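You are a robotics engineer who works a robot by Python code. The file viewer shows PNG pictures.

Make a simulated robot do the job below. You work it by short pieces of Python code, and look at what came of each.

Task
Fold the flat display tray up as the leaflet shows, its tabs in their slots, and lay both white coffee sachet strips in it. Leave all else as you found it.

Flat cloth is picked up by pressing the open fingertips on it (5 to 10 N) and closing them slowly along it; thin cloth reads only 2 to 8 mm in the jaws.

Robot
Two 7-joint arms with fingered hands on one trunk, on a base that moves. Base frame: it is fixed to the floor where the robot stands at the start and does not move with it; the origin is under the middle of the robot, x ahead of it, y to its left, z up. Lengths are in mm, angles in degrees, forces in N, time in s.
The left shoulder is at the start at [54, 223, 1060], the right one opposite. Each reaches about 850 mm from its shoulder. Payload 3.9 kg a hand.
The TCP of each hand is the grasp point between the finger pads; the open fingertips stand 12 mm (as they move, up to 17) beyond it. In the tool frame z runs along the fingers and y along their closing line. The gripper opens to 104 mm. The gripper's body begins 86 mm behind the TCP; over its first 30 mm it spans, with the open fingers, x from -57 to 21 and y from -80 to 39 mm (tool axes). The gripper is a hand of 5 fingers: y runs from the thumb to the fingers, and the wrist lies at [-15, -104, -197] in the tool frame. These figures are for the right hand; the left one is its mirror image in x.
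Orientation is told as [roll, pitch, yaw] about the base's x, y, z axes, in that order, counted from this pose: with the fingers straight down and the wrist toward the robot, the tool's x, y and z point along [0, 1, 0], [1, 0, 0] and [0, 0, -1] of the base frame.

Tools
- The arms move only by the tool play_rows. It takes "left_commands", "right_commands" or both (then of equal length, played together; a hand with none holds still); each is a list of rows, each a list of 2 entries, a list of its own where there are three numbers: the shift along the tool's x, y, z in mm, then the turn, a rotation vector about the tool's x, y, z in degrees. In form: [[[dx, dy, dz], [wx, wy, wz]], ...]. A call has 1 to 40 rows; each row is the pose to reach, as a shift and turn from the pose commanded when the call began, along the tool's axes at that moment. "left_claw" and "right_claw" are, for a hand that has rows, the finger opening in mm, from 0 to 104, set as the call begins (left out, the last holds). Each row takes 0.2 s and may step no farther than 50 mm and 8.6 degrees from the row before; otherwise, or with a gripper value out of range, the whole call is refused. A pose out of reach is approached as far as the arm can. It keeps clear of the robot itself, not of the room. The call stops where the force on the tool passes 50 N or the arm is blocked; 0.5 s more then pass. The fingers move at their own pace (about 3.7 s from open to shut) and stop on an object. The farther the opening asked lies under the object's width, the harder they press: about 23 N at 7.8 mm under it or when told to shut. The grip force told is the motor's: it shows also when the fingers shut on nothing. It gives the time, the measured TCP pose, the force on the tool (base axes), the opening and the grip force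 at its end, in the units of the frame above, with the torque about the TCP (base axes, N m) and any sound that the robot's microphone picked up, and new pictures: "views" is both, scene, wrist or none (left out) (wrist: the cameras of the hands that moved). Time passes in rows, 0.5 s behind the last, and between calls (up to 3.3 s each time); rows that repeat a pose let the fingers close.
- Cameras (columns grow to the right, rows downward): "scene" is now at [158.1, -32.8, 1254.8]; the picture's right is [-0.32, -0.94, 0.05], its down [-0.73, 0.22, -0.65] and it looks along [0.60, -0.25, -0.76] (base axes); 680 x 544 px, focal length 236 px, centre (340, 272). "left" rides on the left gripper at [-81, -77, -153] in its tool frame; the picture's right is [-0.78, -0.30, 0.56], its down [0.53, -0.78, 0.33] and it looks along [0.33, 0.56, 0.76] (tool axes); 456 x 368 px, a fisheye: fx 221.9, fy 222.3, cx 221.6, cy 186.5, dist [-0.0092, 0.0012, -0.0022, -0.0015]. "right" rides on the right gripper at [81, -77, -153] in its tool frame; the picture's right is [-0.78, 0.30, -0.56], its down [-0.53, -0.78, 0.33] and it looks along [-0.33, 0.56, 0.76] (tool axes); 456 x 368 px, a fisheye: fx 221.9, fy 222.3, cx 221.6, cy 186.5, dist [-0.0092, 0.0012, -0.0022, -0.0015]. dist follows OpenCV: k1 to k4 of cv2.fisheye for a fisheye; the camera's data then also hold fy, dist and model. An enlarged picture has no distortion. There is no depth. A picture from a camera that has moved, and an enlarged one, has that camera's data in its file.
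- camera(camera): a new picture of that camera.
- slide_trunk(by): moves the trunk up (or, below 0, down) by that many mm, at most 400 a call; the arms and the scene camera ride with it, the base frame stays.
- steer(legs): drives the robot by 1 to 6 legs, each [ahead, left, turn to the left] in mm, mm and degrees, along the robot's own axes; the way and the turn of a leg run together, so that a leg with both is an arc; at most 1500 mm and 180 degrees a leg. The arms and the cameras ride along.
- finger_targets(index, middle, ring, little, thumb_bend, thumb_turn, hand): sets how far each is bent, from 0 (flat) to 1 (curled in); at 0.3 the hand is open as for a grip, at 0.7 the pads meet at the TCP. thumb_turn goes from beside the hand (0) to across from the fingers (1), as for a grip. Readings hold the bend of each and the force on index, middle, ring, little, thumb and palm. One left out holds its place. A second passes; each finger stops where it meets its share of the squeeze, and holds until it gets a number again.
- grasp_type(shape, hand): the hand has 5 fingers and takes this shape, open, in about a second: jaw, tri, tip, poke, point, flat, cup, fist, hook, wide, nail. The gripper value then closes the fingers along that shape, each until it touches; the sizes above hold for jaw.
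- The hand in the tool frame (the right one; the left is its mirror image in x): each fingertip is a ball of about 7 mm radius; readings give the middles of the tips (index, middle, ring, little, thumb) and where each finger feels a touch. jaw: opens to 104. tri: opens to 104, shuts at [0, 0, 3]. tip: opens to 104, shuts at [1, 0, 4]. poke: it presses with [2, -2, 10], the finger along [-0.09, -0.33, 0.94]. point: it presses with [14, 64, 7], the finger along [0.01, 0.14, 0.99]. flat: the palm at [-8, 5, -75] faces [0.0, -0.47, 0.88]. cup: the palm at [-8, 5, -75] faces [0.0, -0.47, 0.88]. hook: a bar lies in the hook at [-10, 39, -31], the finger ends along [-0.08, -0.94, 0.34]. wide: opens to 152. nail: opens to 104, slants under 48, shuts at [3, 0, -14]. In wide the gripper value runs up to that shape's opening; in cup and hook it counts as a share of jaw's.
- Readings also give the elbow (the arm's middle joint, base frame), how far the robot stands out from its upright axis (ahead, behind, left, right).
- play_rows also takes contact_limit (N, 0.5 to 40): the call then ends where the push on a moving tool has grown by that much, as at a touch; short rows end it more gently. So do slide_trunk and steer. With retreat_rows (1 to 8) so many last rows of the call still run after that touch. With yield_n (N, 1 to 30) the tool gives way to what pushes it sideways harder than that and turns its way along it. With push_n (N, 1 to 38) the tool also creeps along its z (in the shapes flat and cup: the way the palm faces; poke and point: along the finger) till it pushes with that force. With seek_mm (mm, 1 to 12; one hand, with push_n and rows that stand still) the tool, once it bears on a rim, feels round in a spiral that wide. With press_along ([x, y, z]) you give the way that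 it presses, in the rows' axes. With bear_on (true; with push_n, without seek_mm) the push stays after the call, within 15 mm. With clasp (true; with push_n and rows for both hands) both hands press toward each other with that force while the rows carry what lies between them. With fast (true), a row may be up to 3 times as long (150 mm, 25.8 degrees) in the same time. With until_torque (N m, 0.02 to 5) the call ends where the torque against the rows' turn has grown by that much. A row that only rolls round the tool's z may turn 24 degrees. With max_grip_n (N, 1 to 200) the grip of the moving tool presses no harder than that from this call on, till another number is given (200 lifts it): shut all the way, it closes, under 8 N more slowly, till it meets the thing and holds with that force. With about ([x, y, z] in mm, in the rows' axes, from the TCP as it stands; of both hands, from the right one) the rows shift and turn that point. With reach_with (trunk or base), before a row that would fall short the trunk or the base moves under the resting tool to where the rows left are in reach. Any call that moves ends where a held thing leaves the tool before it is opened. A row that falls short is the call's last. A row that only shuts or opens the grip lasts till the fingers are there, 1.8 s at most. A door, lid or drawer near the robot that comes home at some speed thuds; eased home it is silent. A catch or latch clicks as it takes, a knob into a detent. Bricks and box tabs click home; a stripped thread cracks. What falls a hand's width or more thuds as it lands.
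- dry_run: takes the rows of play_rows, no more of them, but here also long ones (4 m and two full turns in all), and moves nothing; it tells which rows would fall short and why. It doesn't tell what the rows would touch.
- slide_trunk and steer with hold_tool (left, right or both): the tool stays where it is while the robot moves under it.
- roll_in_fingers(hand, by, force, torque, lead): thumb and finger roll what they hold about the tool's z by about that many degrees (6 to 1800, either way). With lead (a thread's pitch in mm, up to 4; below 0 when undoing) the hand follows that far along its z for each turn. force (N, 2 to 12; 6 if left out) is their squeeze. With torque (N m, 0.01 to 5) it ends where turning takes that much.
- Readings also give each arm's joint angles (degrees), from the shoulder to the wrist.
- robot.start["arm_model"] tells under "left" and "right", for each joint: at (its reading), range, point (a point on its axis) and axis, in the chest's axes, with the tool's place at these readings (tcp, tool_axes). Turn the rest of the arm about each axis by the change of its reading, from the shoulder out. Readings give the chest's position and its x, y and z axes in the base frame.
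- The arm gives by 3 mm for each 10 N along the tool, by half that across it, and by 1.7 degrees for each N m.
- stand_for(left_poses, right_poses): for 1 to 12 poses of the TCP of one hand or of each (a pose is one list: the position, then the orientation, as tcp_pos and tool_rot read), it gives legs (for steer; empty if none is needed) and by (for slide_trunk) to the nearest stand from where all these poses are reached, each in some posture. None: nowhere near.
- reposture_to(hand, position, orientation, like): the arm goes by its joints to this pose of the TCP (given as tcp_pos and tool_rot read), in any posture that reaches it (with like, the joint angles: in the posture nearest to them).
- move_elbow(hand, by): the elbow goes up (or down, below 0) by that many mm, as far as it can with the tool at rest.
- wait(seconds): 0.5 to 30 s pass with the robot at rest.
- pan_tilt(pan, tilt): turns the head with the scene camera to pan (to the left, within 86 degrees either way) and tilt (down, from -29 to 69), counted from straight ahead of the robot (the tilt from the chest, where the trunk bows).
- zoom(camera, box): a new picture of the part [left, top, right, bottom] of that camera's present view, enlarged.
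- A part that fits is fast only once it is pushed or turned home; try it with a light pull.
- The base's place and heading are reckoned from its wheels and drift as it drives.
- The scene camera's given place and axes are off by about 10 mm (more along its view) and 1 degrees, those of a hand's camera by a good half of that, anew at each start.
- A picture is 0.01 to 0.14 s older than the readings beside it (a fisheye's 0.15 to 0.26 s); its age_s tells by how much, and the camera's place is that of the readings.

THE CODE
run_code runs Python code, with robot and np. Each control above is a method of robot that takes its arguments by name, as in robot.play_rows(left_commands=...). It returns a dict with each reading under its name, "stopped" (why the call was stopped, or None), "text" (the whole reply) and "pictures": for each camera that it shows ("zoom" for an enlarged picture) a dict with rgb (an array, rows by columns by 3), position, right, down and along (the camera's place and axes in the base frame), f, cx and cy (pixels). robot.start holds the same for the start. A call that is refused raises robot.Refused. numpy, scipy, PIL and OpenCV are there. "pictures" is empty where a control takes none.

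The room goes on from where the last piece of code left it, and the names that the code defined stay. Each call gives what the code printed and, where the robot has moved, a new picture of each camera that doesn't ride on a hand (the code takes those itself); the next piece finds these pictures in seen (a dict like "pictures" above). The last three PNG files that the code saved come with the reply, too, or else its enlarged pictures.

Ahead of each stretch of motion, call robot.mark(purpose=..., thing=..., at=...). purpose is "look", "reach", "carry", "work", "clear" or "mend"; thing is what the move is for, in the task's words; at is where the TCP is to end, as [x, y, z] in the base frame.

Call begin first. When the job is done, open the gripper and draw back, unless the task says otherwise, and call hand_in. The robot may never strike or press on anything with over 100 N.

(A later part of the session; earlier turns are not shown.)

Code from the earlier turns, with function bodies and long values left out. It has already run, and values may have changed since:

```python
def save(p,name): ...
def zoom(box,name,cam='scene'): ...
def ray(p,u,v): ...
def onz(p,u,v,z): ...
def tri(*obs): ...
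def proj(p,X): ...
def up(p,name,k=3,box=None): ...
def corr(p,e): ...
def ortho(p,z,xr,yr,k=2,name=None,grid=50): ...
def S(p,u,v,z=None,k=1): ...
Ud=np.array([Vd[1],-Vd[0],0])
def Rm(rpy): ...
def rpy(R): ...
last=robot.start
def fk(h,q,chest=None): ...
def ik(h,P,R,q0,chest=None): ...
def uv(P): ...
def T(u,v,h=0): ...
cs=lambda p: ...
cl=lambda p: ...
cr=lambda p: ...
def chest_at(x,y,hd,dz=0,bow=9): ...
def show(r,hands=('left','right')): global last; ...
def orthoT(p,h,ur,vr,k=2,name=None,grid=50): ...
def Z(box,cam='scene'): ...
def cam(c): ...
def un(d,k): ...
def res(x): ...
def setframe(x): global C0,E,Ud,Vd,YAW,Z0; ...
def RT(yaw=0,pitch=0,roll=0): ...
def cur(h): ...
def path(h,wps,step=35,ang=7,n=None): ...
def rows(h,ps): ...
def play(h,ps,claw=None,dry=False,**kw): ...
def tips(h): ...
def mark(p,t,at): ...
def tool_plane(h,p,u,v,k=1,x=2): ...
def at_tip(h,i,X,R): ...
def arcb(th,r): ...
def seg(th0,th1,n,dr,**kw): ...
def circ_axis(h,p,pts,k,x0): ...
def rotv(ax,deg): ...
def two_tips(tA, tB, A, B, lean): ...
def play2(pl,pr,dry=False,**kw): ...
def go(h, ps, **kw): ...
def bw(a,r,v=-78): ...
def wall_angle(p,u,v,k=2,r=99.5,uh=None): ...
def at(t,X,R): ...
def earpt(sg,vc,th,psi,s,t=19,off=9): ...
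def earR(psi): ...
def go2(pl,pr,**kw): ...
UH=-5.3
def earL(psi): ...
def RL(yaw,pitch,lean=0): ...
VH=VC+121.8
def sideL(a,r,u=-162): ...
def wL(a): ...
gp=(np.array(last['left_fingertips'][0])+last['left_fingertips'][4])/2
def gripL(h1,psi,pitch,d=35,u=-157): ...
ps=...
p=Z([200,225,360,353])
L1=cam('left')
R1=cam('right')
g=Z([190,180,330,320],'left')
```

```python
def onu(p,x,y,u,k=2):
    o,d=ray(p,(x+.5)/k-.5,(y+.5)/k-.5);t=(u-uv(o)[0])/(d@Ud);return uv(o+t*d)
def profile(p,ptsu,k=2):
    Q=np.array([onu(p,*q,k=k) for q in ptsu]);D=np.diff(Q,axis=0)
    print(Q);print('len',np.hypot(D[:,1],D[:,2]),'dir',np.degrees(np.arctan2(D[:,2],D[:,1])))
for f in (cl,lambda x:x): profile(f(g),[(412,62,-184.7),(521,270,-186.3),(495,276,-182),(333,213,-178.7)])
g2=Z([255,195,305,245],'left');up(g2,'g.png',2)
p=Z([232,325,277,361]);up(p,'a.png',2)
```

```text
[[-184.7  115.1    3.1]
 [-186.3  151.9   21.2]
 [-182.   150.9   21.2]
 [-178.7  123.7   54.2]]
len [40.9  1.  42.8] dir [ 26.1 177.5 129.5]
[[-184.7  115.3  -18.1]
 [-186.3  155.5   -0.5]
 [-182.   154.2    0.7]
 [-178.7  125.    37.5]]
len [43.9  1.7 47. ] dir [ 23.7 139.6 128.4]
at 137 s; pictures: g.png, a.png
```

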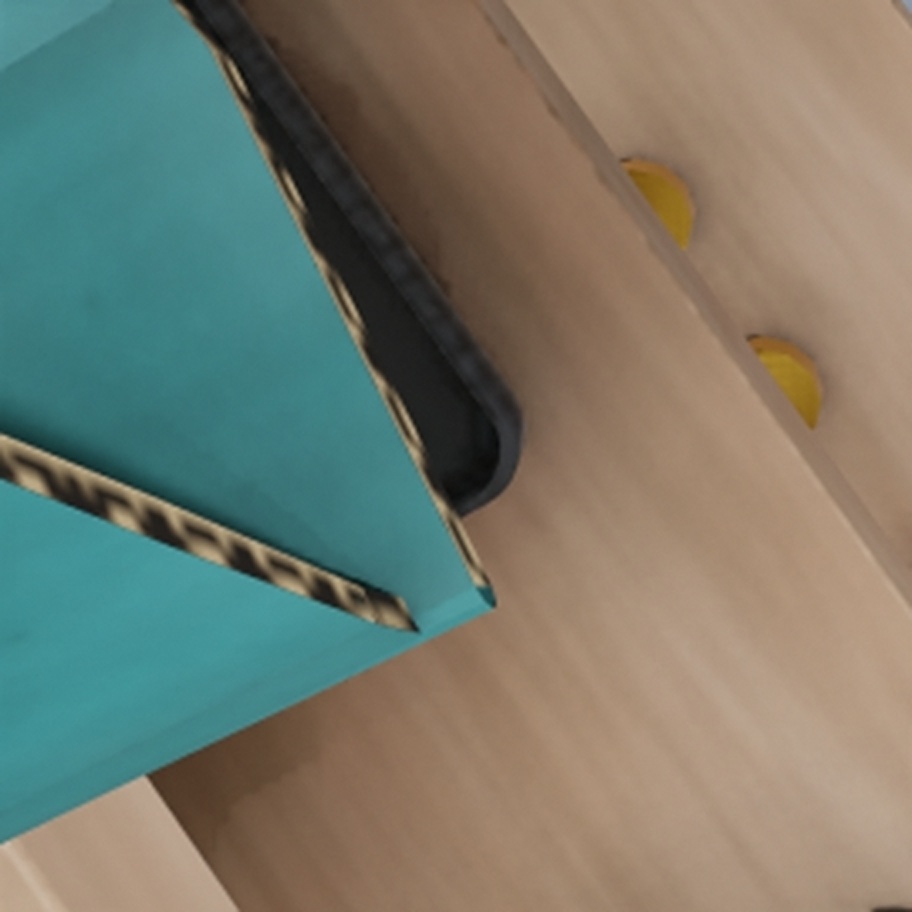

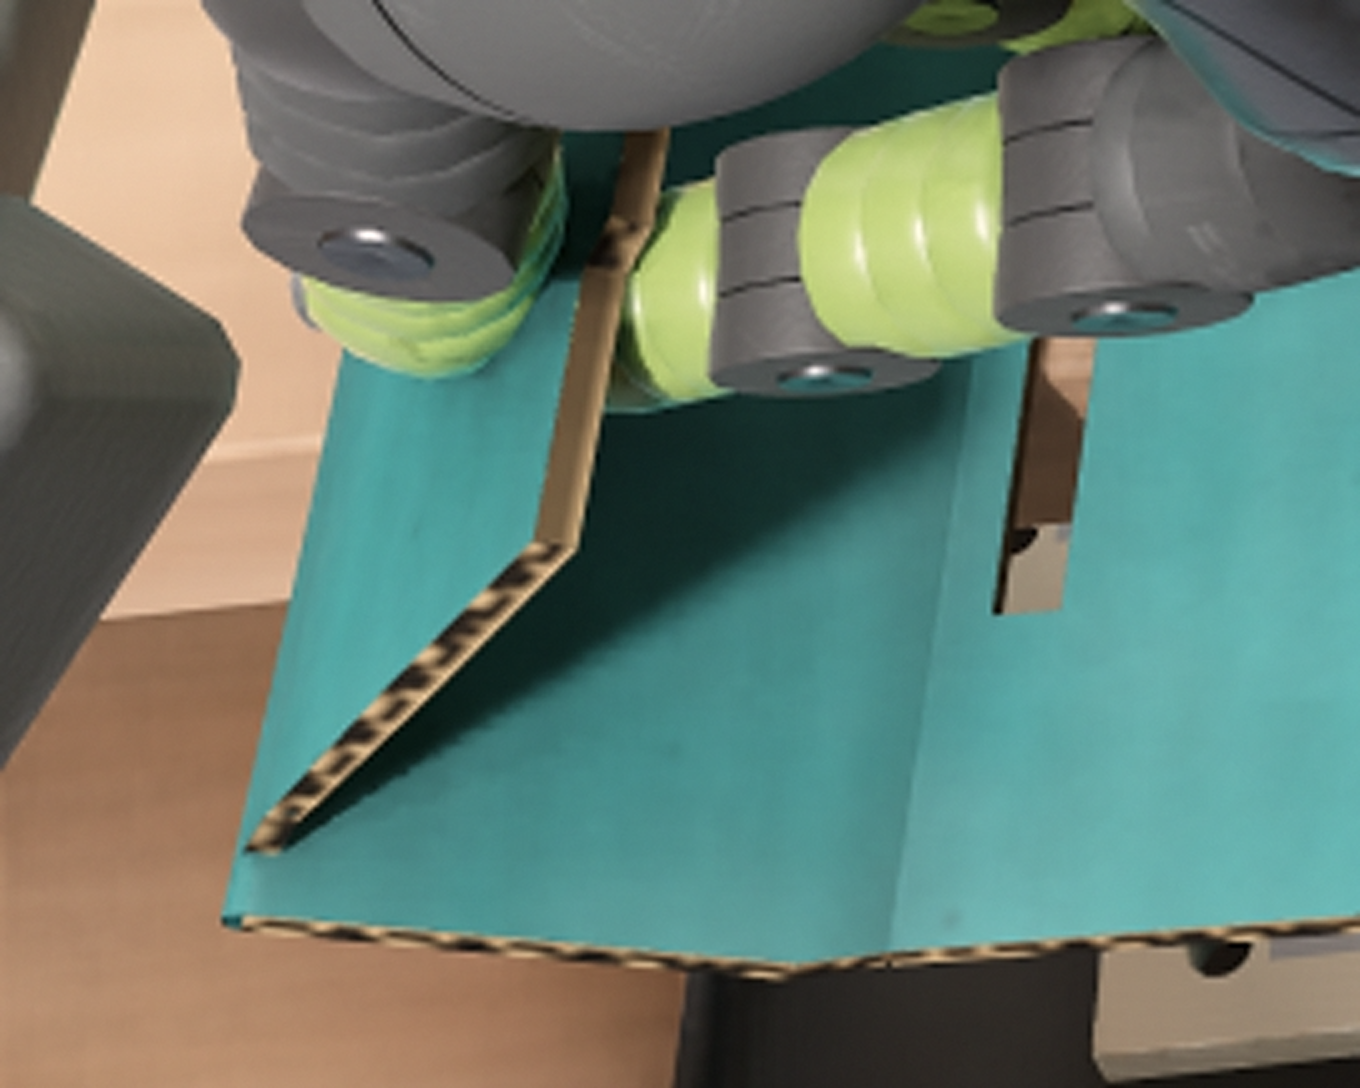

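```python
mark('clear','left side wall of the display tray',T(-150,125,118))
ps=path('left',[gripL(38,122,24),gripL(50,105,10)],n=5)
w=at([0,-8,2],T(-150,132,112),RL(-88,3,6))
ps+=[(ps[-1][0]+(w[0]-ps[-1][0])*t,RL(-88,10-7*t,6)) for t in (.15,.4,.7,1)]
go('left',ps,claw=104)
Pl,Rl=two_tips([0.5,-59.2,2.4],[-1,58.2,2.5],T(-110,84,9),T(-106,-33,9),6)
thR=np.array([0,-38.1,3.2]);Rs_=RL(78,-36,9)
P,R=cur('right')
pr=path('right',[(P+[0,0,25]-5*Ud,None),(T(-150,-110,62),RL(84,-16,8)),at(thR,T(-157,-229,20),Rs_),at(thR,T(-155,-228,-2),Rs_)],n=18,step=22)
pl=path('left',[(T(-140,85,118),RL(-88,0,6)),(T(-118,42,100),Rl),(Pl+[0,0,30],Rl),(Pl,Rl)],n=18)
play2(pl,pr,dry=True)
mark('reach','right side wall of the display tray',pr[-1][0])
go2(pl,pr,right_claw=60)
P,R=cur('left')
go('left',[(P,None)]*5,push_n=18,bear_on=True,press_along=(R.T@[0,0,-1]).tolist())
print(last['right_fingertips'],tips('left')[[0,4]],tips('right')[[0,4]])
p=Z([235,215,455,391]);up(p,'a.png',2)
L1=cam('left');R1=cam('right');up({'rgb':np.hstack([L1['rgb'],R1['rgb']])},'LR.png',1.6)
```

```text
t 140.1 stopped None
left uvh [-148.6  123.   110.2] rot [5.7, 2.7, -82.6] F [0.0, 0.4, -0.4] gap 97.6 ff [0.0, 0.0, 0.0, 0.0, 0.1, 0.0]
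right uvh [-106.4  -24.2    9.4] rot [-6.3, -0.5, 93.3] F [0.4, 1.0, 18.9] gap 88.8 ff [9.3, 0.0, 0.0, 0.0, 9.2, 0.1]
  > right_still pressing with: 18
  > right_touch: [[3.0, 59.1, 9.4], -, -, -, [3.5, -65.9, 6.8]]
  > left joints allow a turn about the tool's z of: [180.0, -50.0]
every row is in reach
left fingertips at the last pose, as now bent (base frame): [[500.0, -161.0, 862.0], [494.0, -99.0, 911.0], [509.0, -94.0, 922.0], [519.0, -90.0, 928.0], [483.0, -46.0, 862.0]]
right fingertips at the last pose, as now bent (base frame): [[468.0, -286.0, 897.0], [468.0, -363.0, 903.0], [482.0, -373.0, 909.0], [491.0, -379.0, 916.0], [467.0, -379.0, 829.0]]
t 145.0 stopped None
left uvh [-106.2   23.1    9.9] rot [5.8, -0.3, -81.4] F [0.1, 0.5, -0.5] gap 97.6 ff [0.0, 0.1, 0.0, 0.1, 0.2, 0.0]
right uvh [-154.4 -200.6   15.1] rot [-10.8, -37.1, 90.2] F [0.0, -0.1, -0.2] gap 58.5 ff [0.1, 0.0, 0.0, 0.0, 0.0, 0.1]
  > left joints allow a turn about the tool's z of: [170.0, -100.0]
  > right joints allow a turn about the tool's z of: [70.0, -150.0]
t 146.7 stopped None
left uvh [-107.    22.     6.9] rot [6.3, -0.2, -81.4] F [-0.1, 0.8, 18.9] gap 90.6 ff [5.5, 0.0, 0.0, 0.0, 13.9, 0.0]
right uvh [-157.4 -201.    15.9] rot [-10.9, -37.1, 90.2] F [-1.4, -0.5, 1.0] gap 58.5 ff [0.0, 0.0, 0.0, 0.1, 0.1, 0.0]
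  > left_mean force: [-0.8, -0.32, 13.94]
  > left_still pressing with: 18
  > left_touch: [[-1.9, 62.4, 6.4], -, -, -, [-1.9, -65.5, 6.4]]
  > right_mean force: [-0.08, -0.02, 0.05]
  > left joints allow a turn about the tool's z of: [170.0, -100.0]
[[0.7, 37.5, 4.5], [-8.4, -3.6, -47.3], [-25.0, -7.0, -54.3], [-36.9, -8.2, -62.2], [-0.7, -37.2, 3.1]] [[-104.2  -37.1    4.2]
 [-108.8   83.     5.6]] [[-154.1 -168.5   34.9]
 [-158.8 -228.9   -8.8]]
at 148 s; pictures: scene, a.png, LR.png
```

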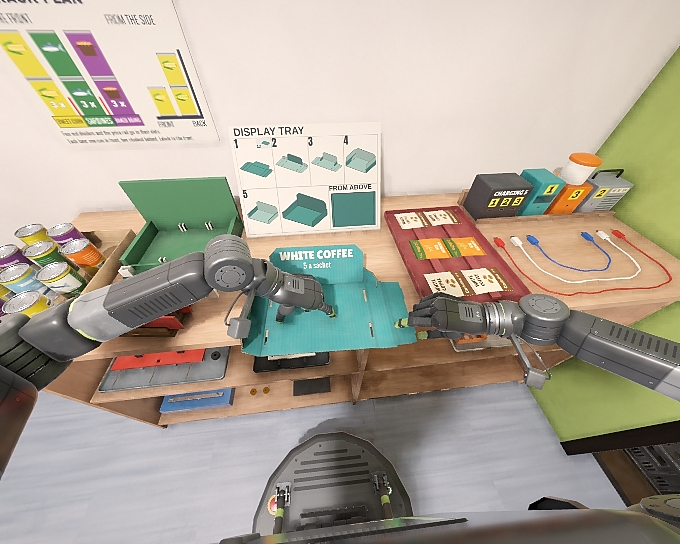

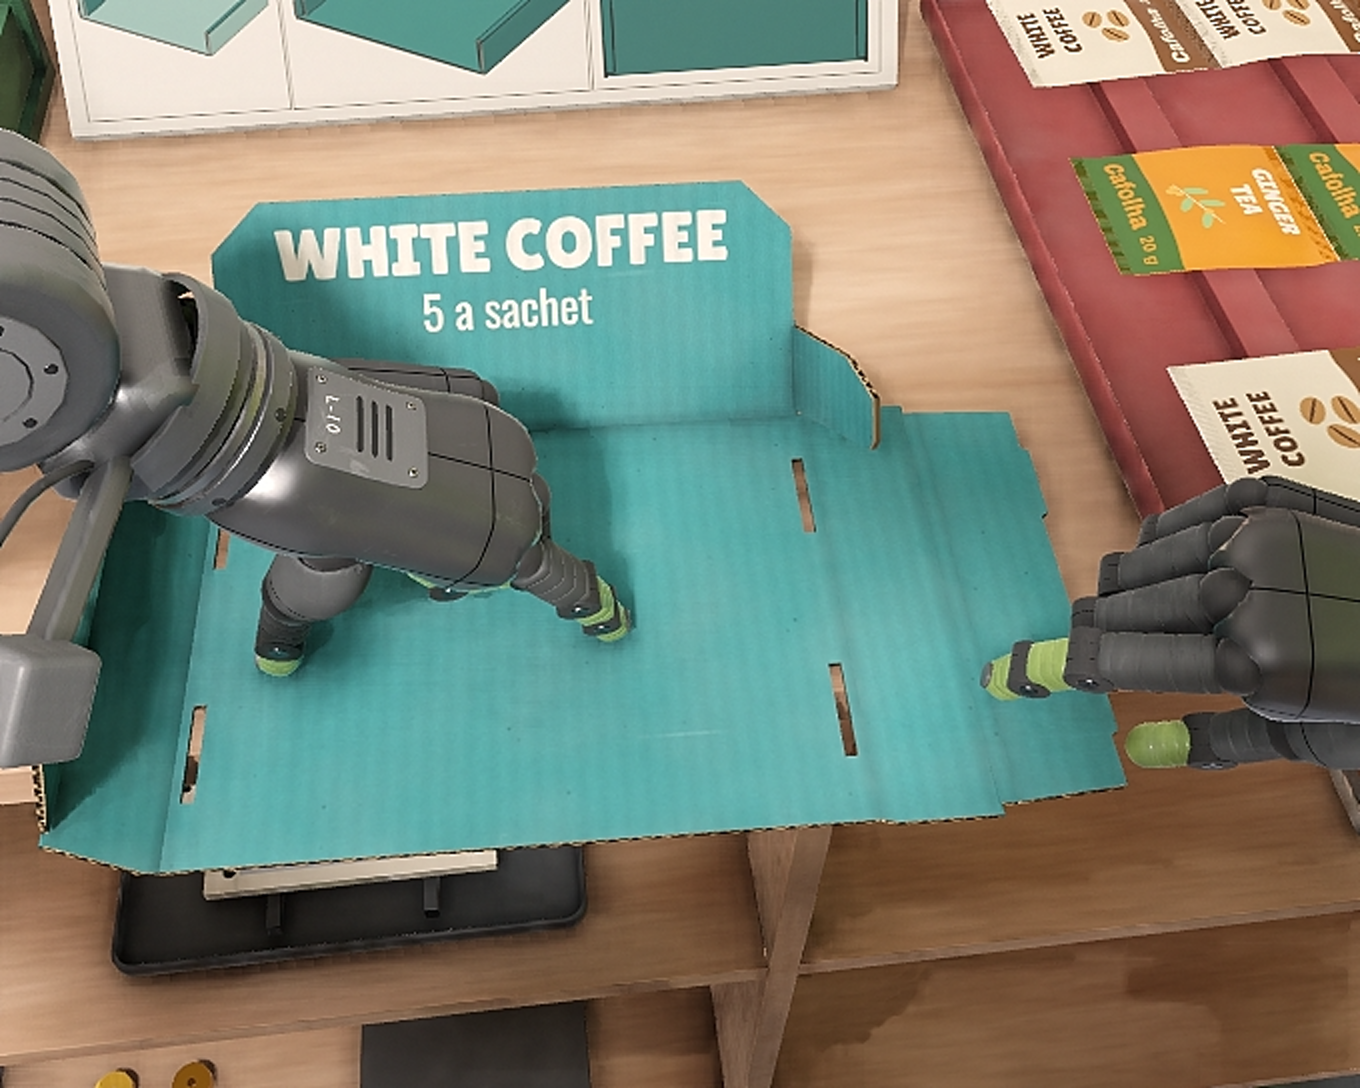

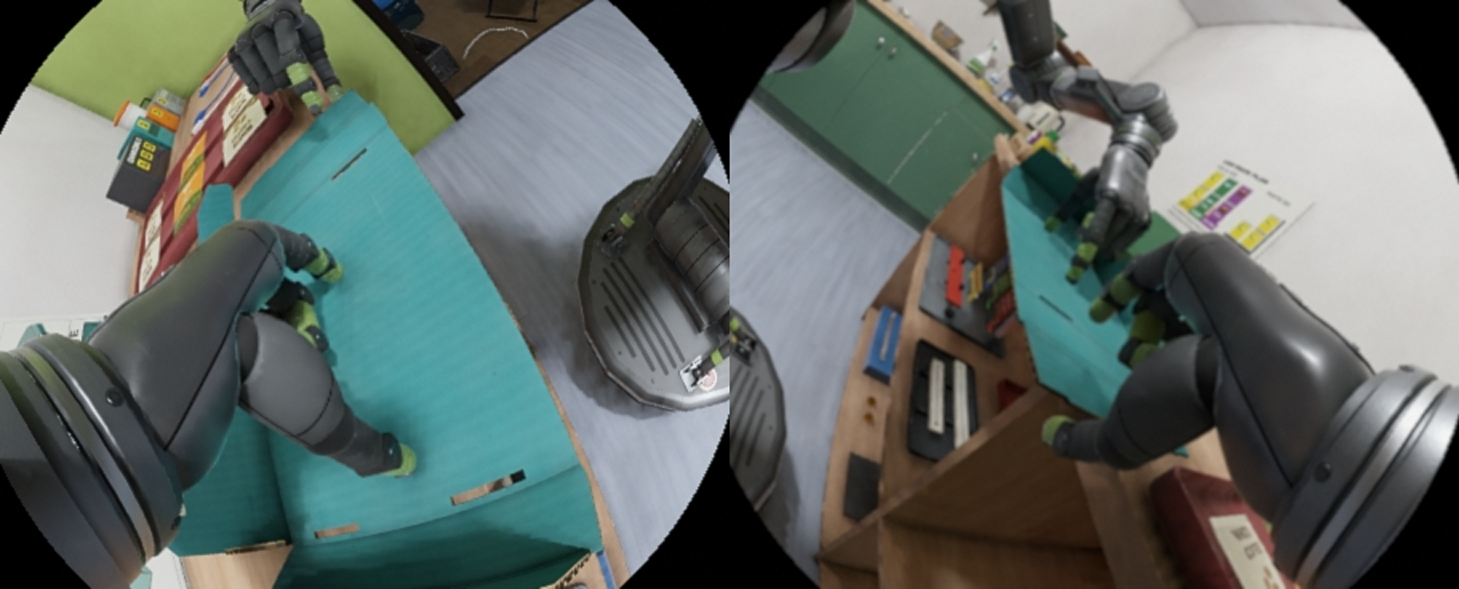

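```python
sl=[uv(S(p,*q,k=2)) for q in [(200,706),(187,803),(797,459),(851,755)]];print(sl)
VR=-123.2;thR=np.array(last['right_fingertips'][4])
def sideR(a,r,u=-156): a=np.radians(a);return T(u,VR-r*np.cos(a),-1.4+r*np.sin(a))
def wR(a): return at(thR,sideR(a,np.interp(a,[-10,30,80],[81,79,76.5])),RL(np.interp(a,[0,77],[78,89]),np.interp(a,[-6,77],[-36,11]),np.interp(a,[0,77],[9,6])))
ps=[at(thR,T(-157,-223,-15),Rs_),at(thR,T(-156,-213,-18),Rs_),at(thR,T(-156,-203,-17),Rs_)]+[wR(a) for a in [-6,1,9,18,28,38,48,58,67,74,78]]
play('right',ps,dry=True)
mark('work','right side wall of the display tray',ps[-1][0])
go('right',ps);print(tips('right')[[0,4]])
P,R=cur('right');go('right',[(P,None)],claw=0)
print(tips('right')[[0,4]],last['right_fingertips'])
p=Z([290,225,450,353]);up(p,'a.png',2)
```

```text
[array([-124.4,  114.4,    0. ]), array([-161.1,  114.4,    0. ]), array([ -29.2, -116.7,    0. ]), array([-160.8, -116.2,    0. ])]
every row is in reach
right fingertips at the last pose, as now bent (base frame): [[458.0, -198.0, 909.0], [463.0, -228.0, 967.0], [478.0, -228.0, 977.0], [489.0, -227.0, 986.0], [462.0, -270.0, 924.0]]
t 153.2 stopped None
left uvh [-106.7   21.9    9.2] rot [6.2, -0.6, -81.5] F [-0.5, -0.1, 18.2] gap 89.3 ff [8.3, 0.0, 0.1, 0.1, 10.0, 0.0]
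right uvh [-152.6 -102.7   68.5] rot [-6.3, 11.0, 93.3] F [-0.4, -0.9, -1.1] gap 61.9 ff [0.0, 0.1, 0.0, 0.0, 1.8, 0.0]
  > left_still pressing with: 18
  > left_touch: [[-3.3, 60.1, 7.4], -, -, -, [-3.8, -66.8, 6.5]]
  > right_touch: [-, -, -, -, [-0.2, -31.7, 1.8]]
  > right joints allow a turn about the tool's z of: [140.0, -190.0]
[[-151.3  -66.8   56.9]
 [-153.6 -140.3   72.4]]
t 156.2 stopped None
left uvh [-106.8   22.     9.3] rot [6.1, -0.7, -81.7] F [0.9, 0.1, 18.2] gap 88.1 ff [8.2, 0.1, 0.0, 0.1, 10.1, 0.1]
right uvh [-151.8 -102.2   69.9] rot [-6.3, 10.8, 93.3] F [1.6, -1.9, 4.3] gap 2.1 ff [16.0, 0.0, 0.0, 0.0, 18.5, 0.0]
  > left_mean force: [-0.02, -0.43, 18.27]
  > left_still pressing with: 18
  > left_touch: [[-3.4, 60.6, 8.2], -, -, -, [-3.9, -67.2, 6.7]]
  > right_mean force: [0.12, -1.56, 0.37]
  > right_touch: [[4.7, -17.6, -2.3], -, -, -, [1.3, -20.3, 2.3]]
  > right joints allow a turn about the tool's z of: [140.0, -190.0]
[[-156.8 -114.5   74.5]
 [-152.4 -126.2   72.2]] [[4.2, -13.1, -2.6], [-9.5, -3.6, -54.1], [-25.7, -8.0, -62.9], [-35.8, -8.0, -67.5], [-0.2, -24.0, 2.3]]
at 156 s; pictures: scene, a.png
```

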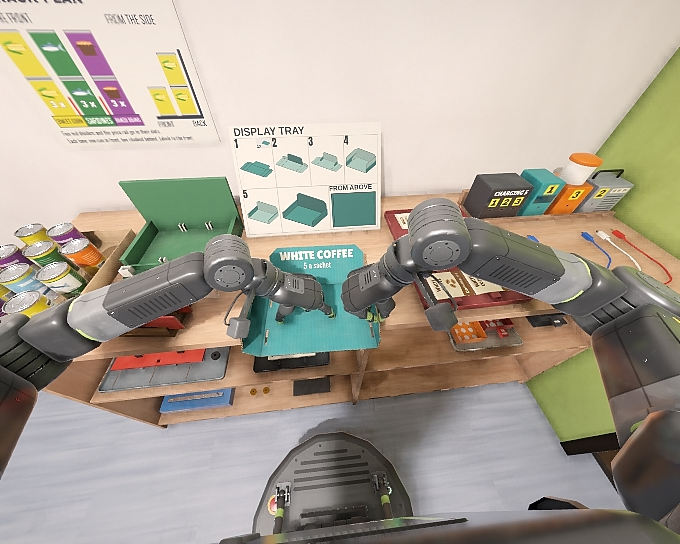

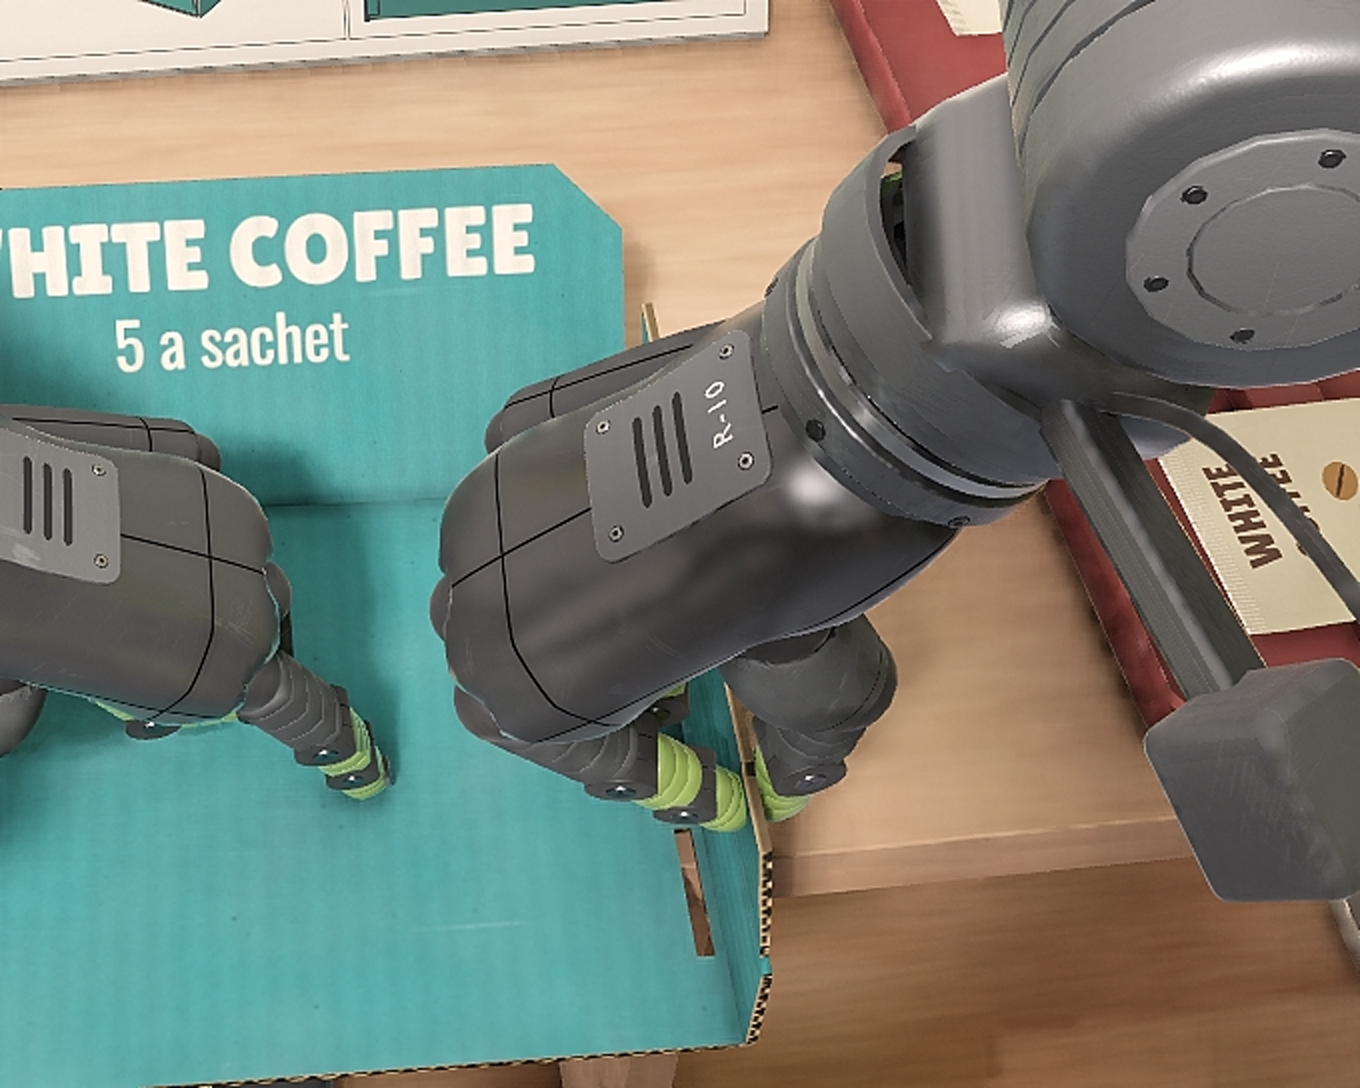

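```python
gp=(np.array(last['right_fingertips'][0])+last['right_fingertips'][4])/2
def gripR(h1,psi,pitch,d=33.3,u=-155):
    a,b=np.radians([h1,psi]);return at(gp,T(u,VR-41.5*np.cos(a)-d*np.cos(b),-1.4+41.5*np.sin(a)+d*np.sin(b)),RL(88,pitch,6))
ps=path('right',[gripR(*k) for k in [(83,102,21),(75,109,28),(65,116,31),(55,123,33),(43,129,34),(32,133,34),(26,135,34)]],step=4,ang=4)
mark('work','right side wall of the display tray',ps[-1][0])
go('right',ps,contact_limit=30);print(tips('right')[[0,4]],last['right_fingertips'])
p=Z([225,225,415,377]);up(p,'a.png',2)
L1=cam('left');R1=cam('right');up({'rgb':np.hstack([L1['rgb'],R1['rgb']])},'LR.png',1.6)
g=Z([113,180,253,320],'right');up(g,'g.png',2)
```

```text
t 160.0 stopped None
left uvh [-106.9   21.9    9.4] rot [6.1, -0.7, -81.7] F [0.1, -0.8, 17.7] gap 87.7 ff [7.5, 0.0, 0.1, 0.0, 9.9, 0.0]
right uvh [-152.1 -120.4   32.1] rot [-7.2, 33.9, 90.0] F [1.3, -3.9, 6.1] gap 2.1 ff [13.0, 0.0, 0.0, 0.0, 20.8, 0.0]
  > left_still pressing with: 18
  > left_touch: [[-3.4, 59.4, 8.6], -, -, -, [-3.4, -66.3, 7.4]]
  > right_touch: [[4.5, -16.2, -3.3], -, -, -, [-0.1, -21.3, 2.4]]
  > right joints allow a turn about the tool's z of: [150.0, -110.0]
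[[-158.  -129.    40. ]
 [-154.2 -142.3   44.4]] [[4.8, -12.0, -2.1], [-9.3, -3.3, -58.8], [-25.1, -4.5, -66.1], [-37.3, -5.5, -70.7], [0.2, -25.1, 2.1]]
at 162 s; pictures: scene, a.png, LR.png, g.png
```

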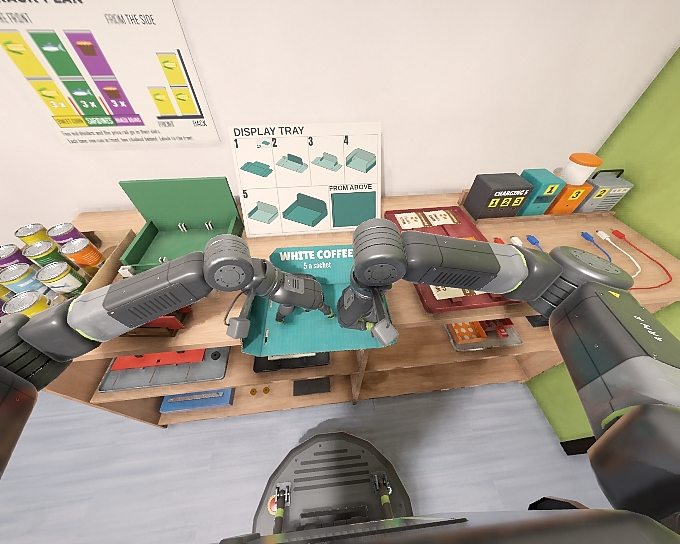

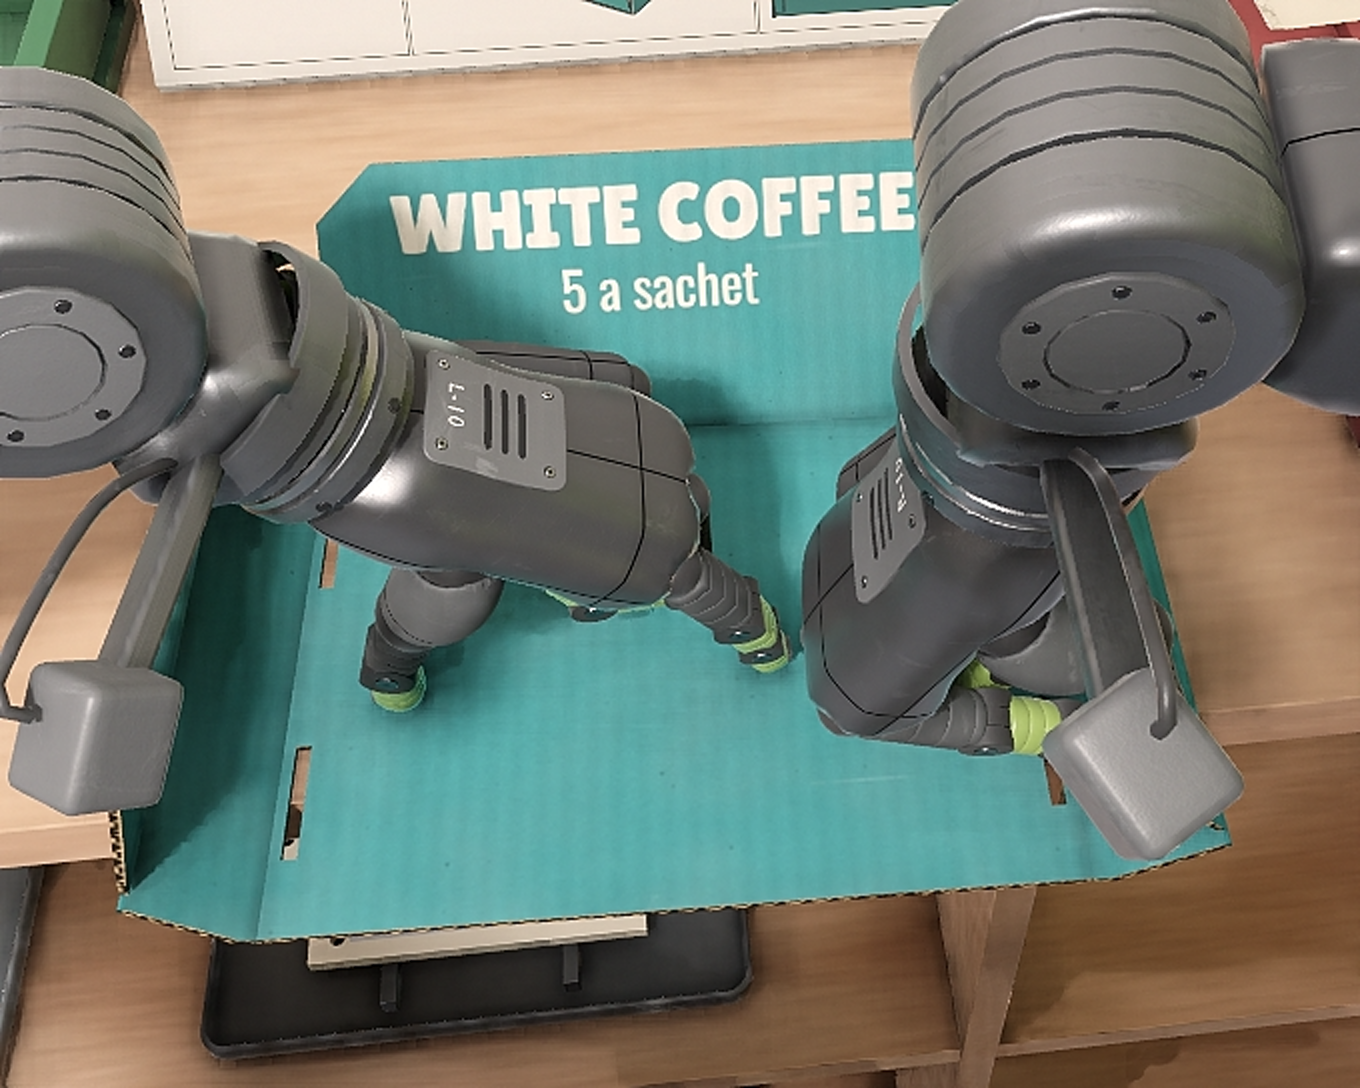

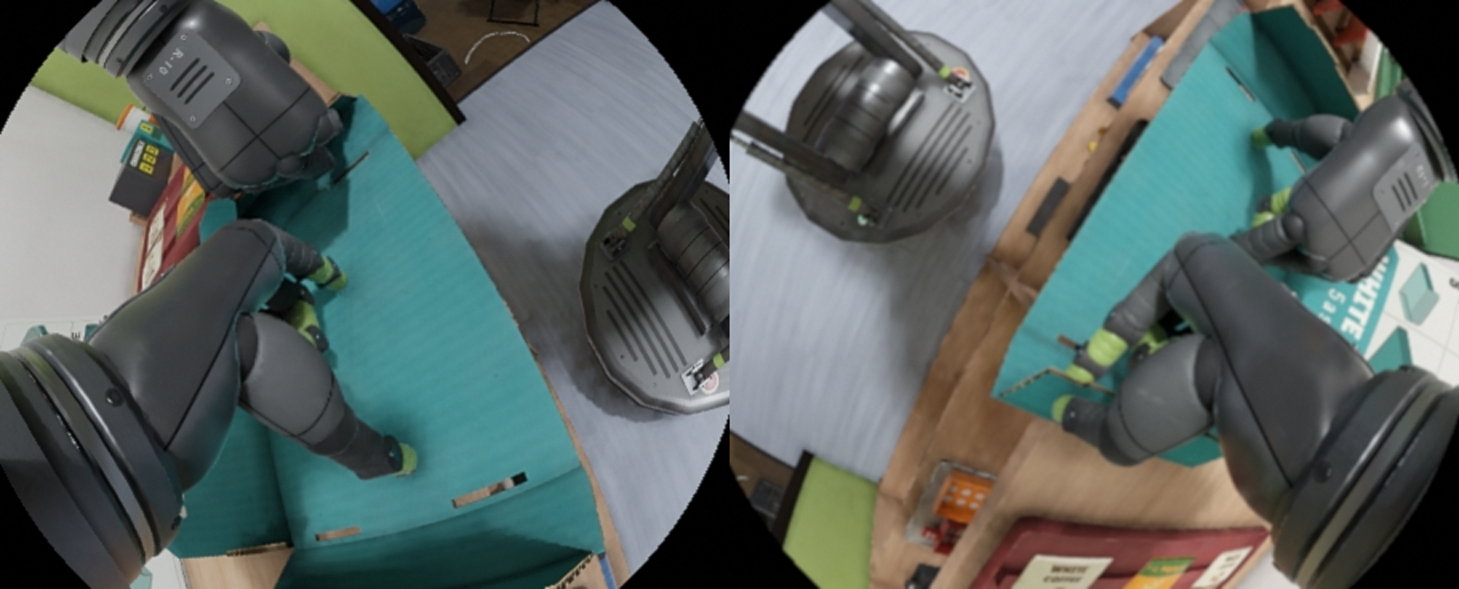

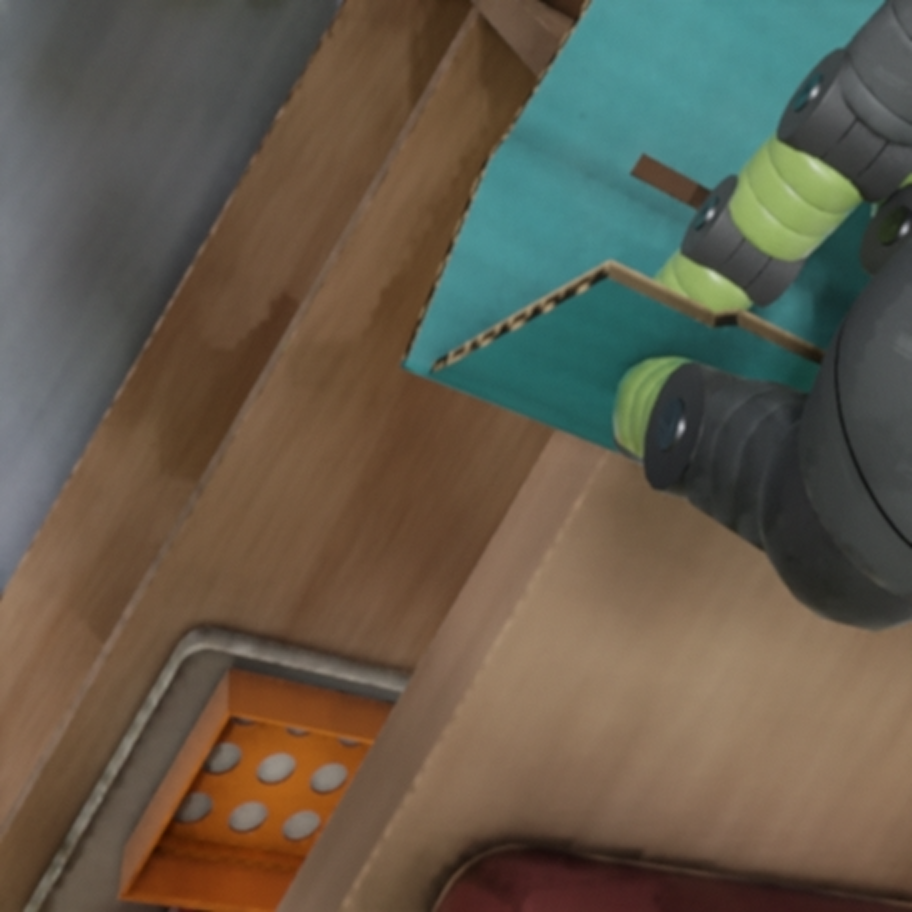

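```python
profile(cs(p),[(257,941,-184.7),(120,908,-186.3)])
mark('clear','right side wall of the display tray',T(-150,-152,88))
ps=path('right',[gripR(32,118,22),gripR(37,100,8)],n=5)
w=at([0,-3,3],T(-148,-156,88),RL(88,-8,3))
ps+=[(ps[-1][0]+(w[0]-ps[-1][0])*t,RL(88,8-16*t,6-3*t)) for t in (.1,.35,.7,1)]
go('right',ps,claw=31);print(last['right_fingertips'],tips('right')[[0,4]])
def wallL(th,r,pitch,t=[0,0,4],v=50): a=np.radians(th);return at(t,T(UH+r*np.cos(a),v,-1.4+r*np.sin(a)),RT(0,pitch))
P,R=cur('left')
pl=path('left',[(P+[0,0,35],None),(T(-70,35,100),RT(-50,5)),(T(20,48,125),RT(-8,20)),wallL(62,118,24),wallL(64,86,24)],step=22)
play('left',pl+[wallL(87,85,0)],dry=True)
mark('reach','back wall of the display tray',pl[-1][0])
go('left',pl,claw=50);print(last['left_fingertips'],tips('left')[[0,4]])
p=Z([215,205,425,373]);up(p,'a.png',2)
L1=cam('left');R1=cam('right');up({'rgb':np.hstack([L1['rgb'],R1['rgb']])},'LR.png',1.6)
```

```text
[[-184.7  120.7   -1.3]
 [-186.3  149.4   30.8]]
len [43.1] dir [48.2]
t 164.8 stopped None
left uvh [-106.6   21.8    9.7] rot [6.1, -0.6, -81.6] F [0.2, 0.9, 17.7] gap 87.5 ff [9.0, 0.0, 0.0, 0.0, 9.4, 0.0]
right uvh [-149.4 -153.2   85.9] rot [-3.2, -8.3, 93.7] F [-0.2, -0.5, 0.0] gap 31.0 ff [0.1, 0.0, 0.0, 0.0, 0.1, 0.0]
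  > left_still pressing with: 18
  > left_touch: [[-2.5, 60.2, 8.9], -, -, -, [-3.6, -65.6, 7.2]]
  > right joints allow a turn about the tool's z of: [50.0, -170.0]
[[0.4, 21.7, 4.2], [-8.3, -4.1, -47.3], [-25.5, -7.5, -55.0], [-35.8, -9.0, -61.9], [0.0, -24.2, 3.7]] [[-148.9 -131.2   84.9]
 [-150.  -176.6   78.8]]
every row is in reach
left fingertips at the last pose, as now bent (base frame): [[650.0, -61.0, 925.0], [590.0, -59.0, 976.0], [585.0, -42.0, 985.0], [582.0, -31.0, 990.0], [535.0, -73.0, 929.0]]
t 168.9 stopped None
left uvh [36.5 50.7 67.2] rot [0.3, 24.1, 5.7] F [-0.2, -0.2, 0.2] gap 48.1 ff [0.1, 0.1, 0.1, 0.1, 0.0, 0.0]
right uvh [-147.3 -153.4   85.8] rot [-3.2, -8.3, 93.7] F [-0.2, -0.1, 0.2] gap 31.0 ff [0.0, 0.0, 0.0, 0.1, 0.0, 0.1]
  > left joints allow a turn about the tool's z of: [100.0, -80.0]
[[-0.2, 31.3, 4.3], [9.1, -4.3, -46.9], [24.6, -6.9, -54.9], [38.1, -8.1, -60.4], [-0.4, -33.2, 2.9]] [[63.3 50.5 50.5]
 [ 5.  50.3 78.1]]
at 169 s; pictures: scene, a.png, LR.png
```

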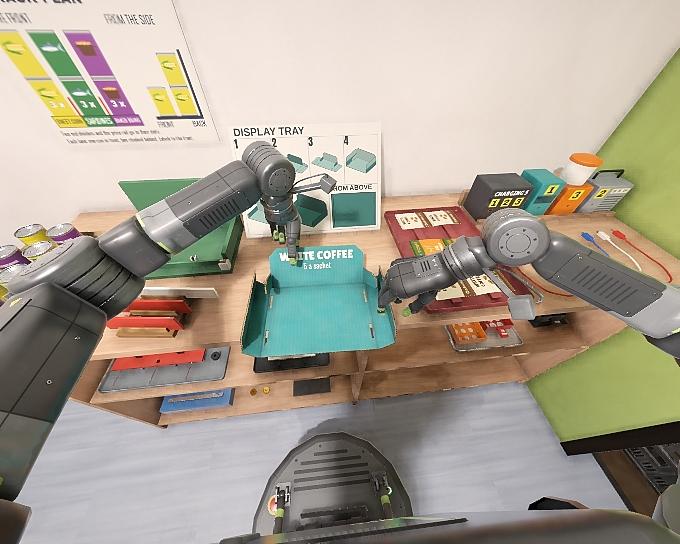

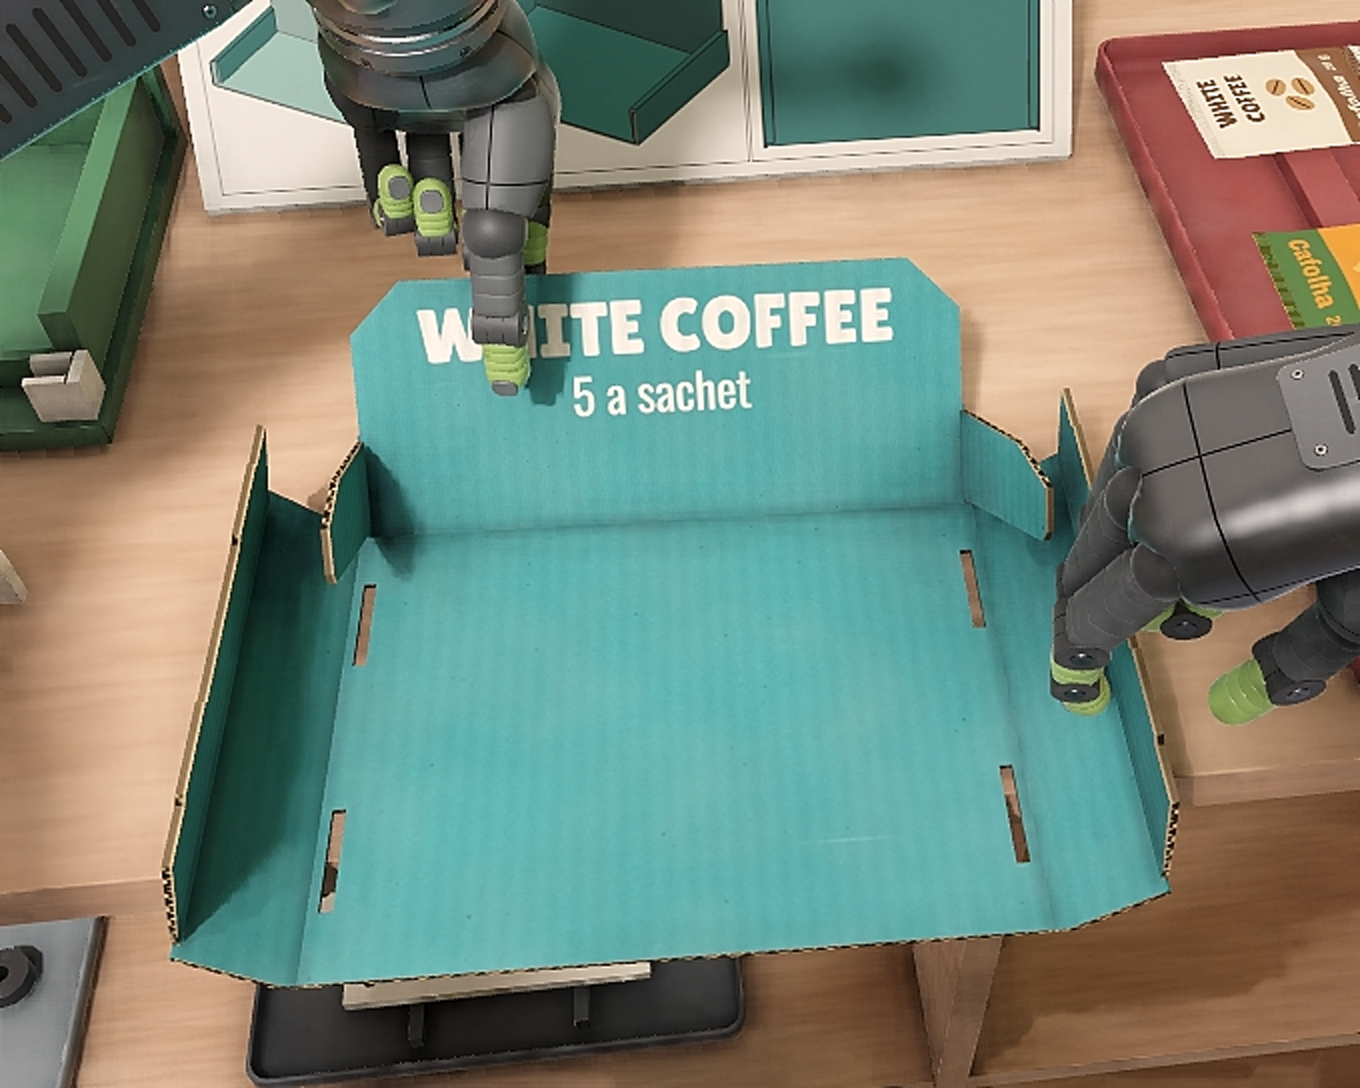

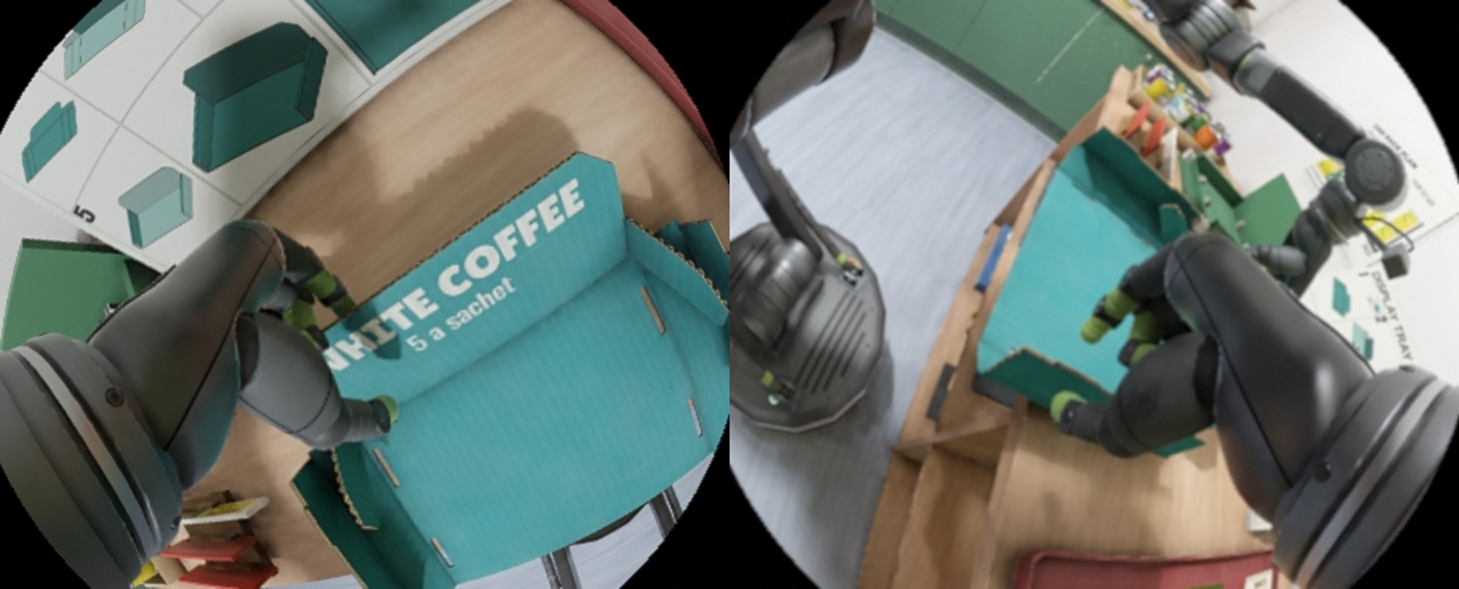

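```python
profile(cs(p),[(1055,929,-184.7),(1169,889,-186.3),(1166,876,-182),(1176,803,-178.7)])
profile(cs(p),[(296,985,-184.7),(172,958,-186.3),(176,942,-182),(167,868,-178.7)])
w=wallL(55,85,29);mark('work','back wall of the display tray',wallL(87,85,0)[0])
go('left',path('left',[w],n=4)+[w],claw=0)
if last['left_finger forces'][0]<8: show(robot.wait(seconds=1))
print(last['left_fingertips'],tips('left')[[0,4]])
p=Z([215,205,425,373]);up(p,'a.png',2)
```

```text
[[-184.7 -122.9   -0.5]
 [-186.3 -155.1   27.5]
 [-182.  -155.1   27.5]
 [-178.7 -150.9   69.8]]
len [42.6  0.1 42.4] dir [139.1 123.2  84.2]
[[-184.7  120.5    0. ]
 [-186.3  149.6   30.3]
 [-182.   148.9   31.7]
 [-178.7  140.    72.9]]
len [42.   1.6 42.2] dir [ 46.1 118.9 102.2]
t 171.3 stopped None
left uvh [44.2 51.  72. ] rot [0.2, 28.9, 6.1] F [0.3, 0.1, 0.6] gap 0.0 ff [2.1, 0.0, 0.1, 0.1, 2.0, 0.0]
right uvh [-147.2 -153.6   85.5] rot [-3.0, -8.3, 93.7] F [-0.7, 0.0, 0.1] gap 31.0 ff [0.0, 0.0, 0.0, 0.0, 0.0, 0.0]
  > left_touch: [[-1.7, -0.3, 4.8], -, -, -, [0.5, -2.8, 3.4]]
  > left joints allow a turn about the tool's z of: [90.0, -70.0]
t 172.3 stopped None
left uvh [44.3 51.  72. ] rot [0.3, 28.8, 6.1] F [-1.1, -0.5, 0.4] gap 0.0 ff [21.7, 0.0, 0.0, 0.1, 21.4, 0.0]
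right uvh [-147.2 -153.7   85.5] rot [-3.0, -8.3, 93.7] F [-0.1, -0.2, -0.2] gap 31.0 ff [0.0, 0.1, 0.0, 0.0, 0.0, 0.0]
  > left_mean force: [0.06, -0.13, -0.02]
  > left_touch: [[-1.9, 0.3, 2.8], -, -, -, [0.0, -2.8, 2.6]]
  > right_mean force: [0.18, -0.31, 0.09]
[[-1.6, 3.1, 4.4], [9.7, -3.4, -55.9], [24.6, -6.5, -63.0], [35.4, -8.7, -68.7], [-0.3, -7.9, 2.1]] [[44.9 49.5 66.7]
 [36.3 50.7 74. ]]
at 172 s; pictures: scene, a.png
```

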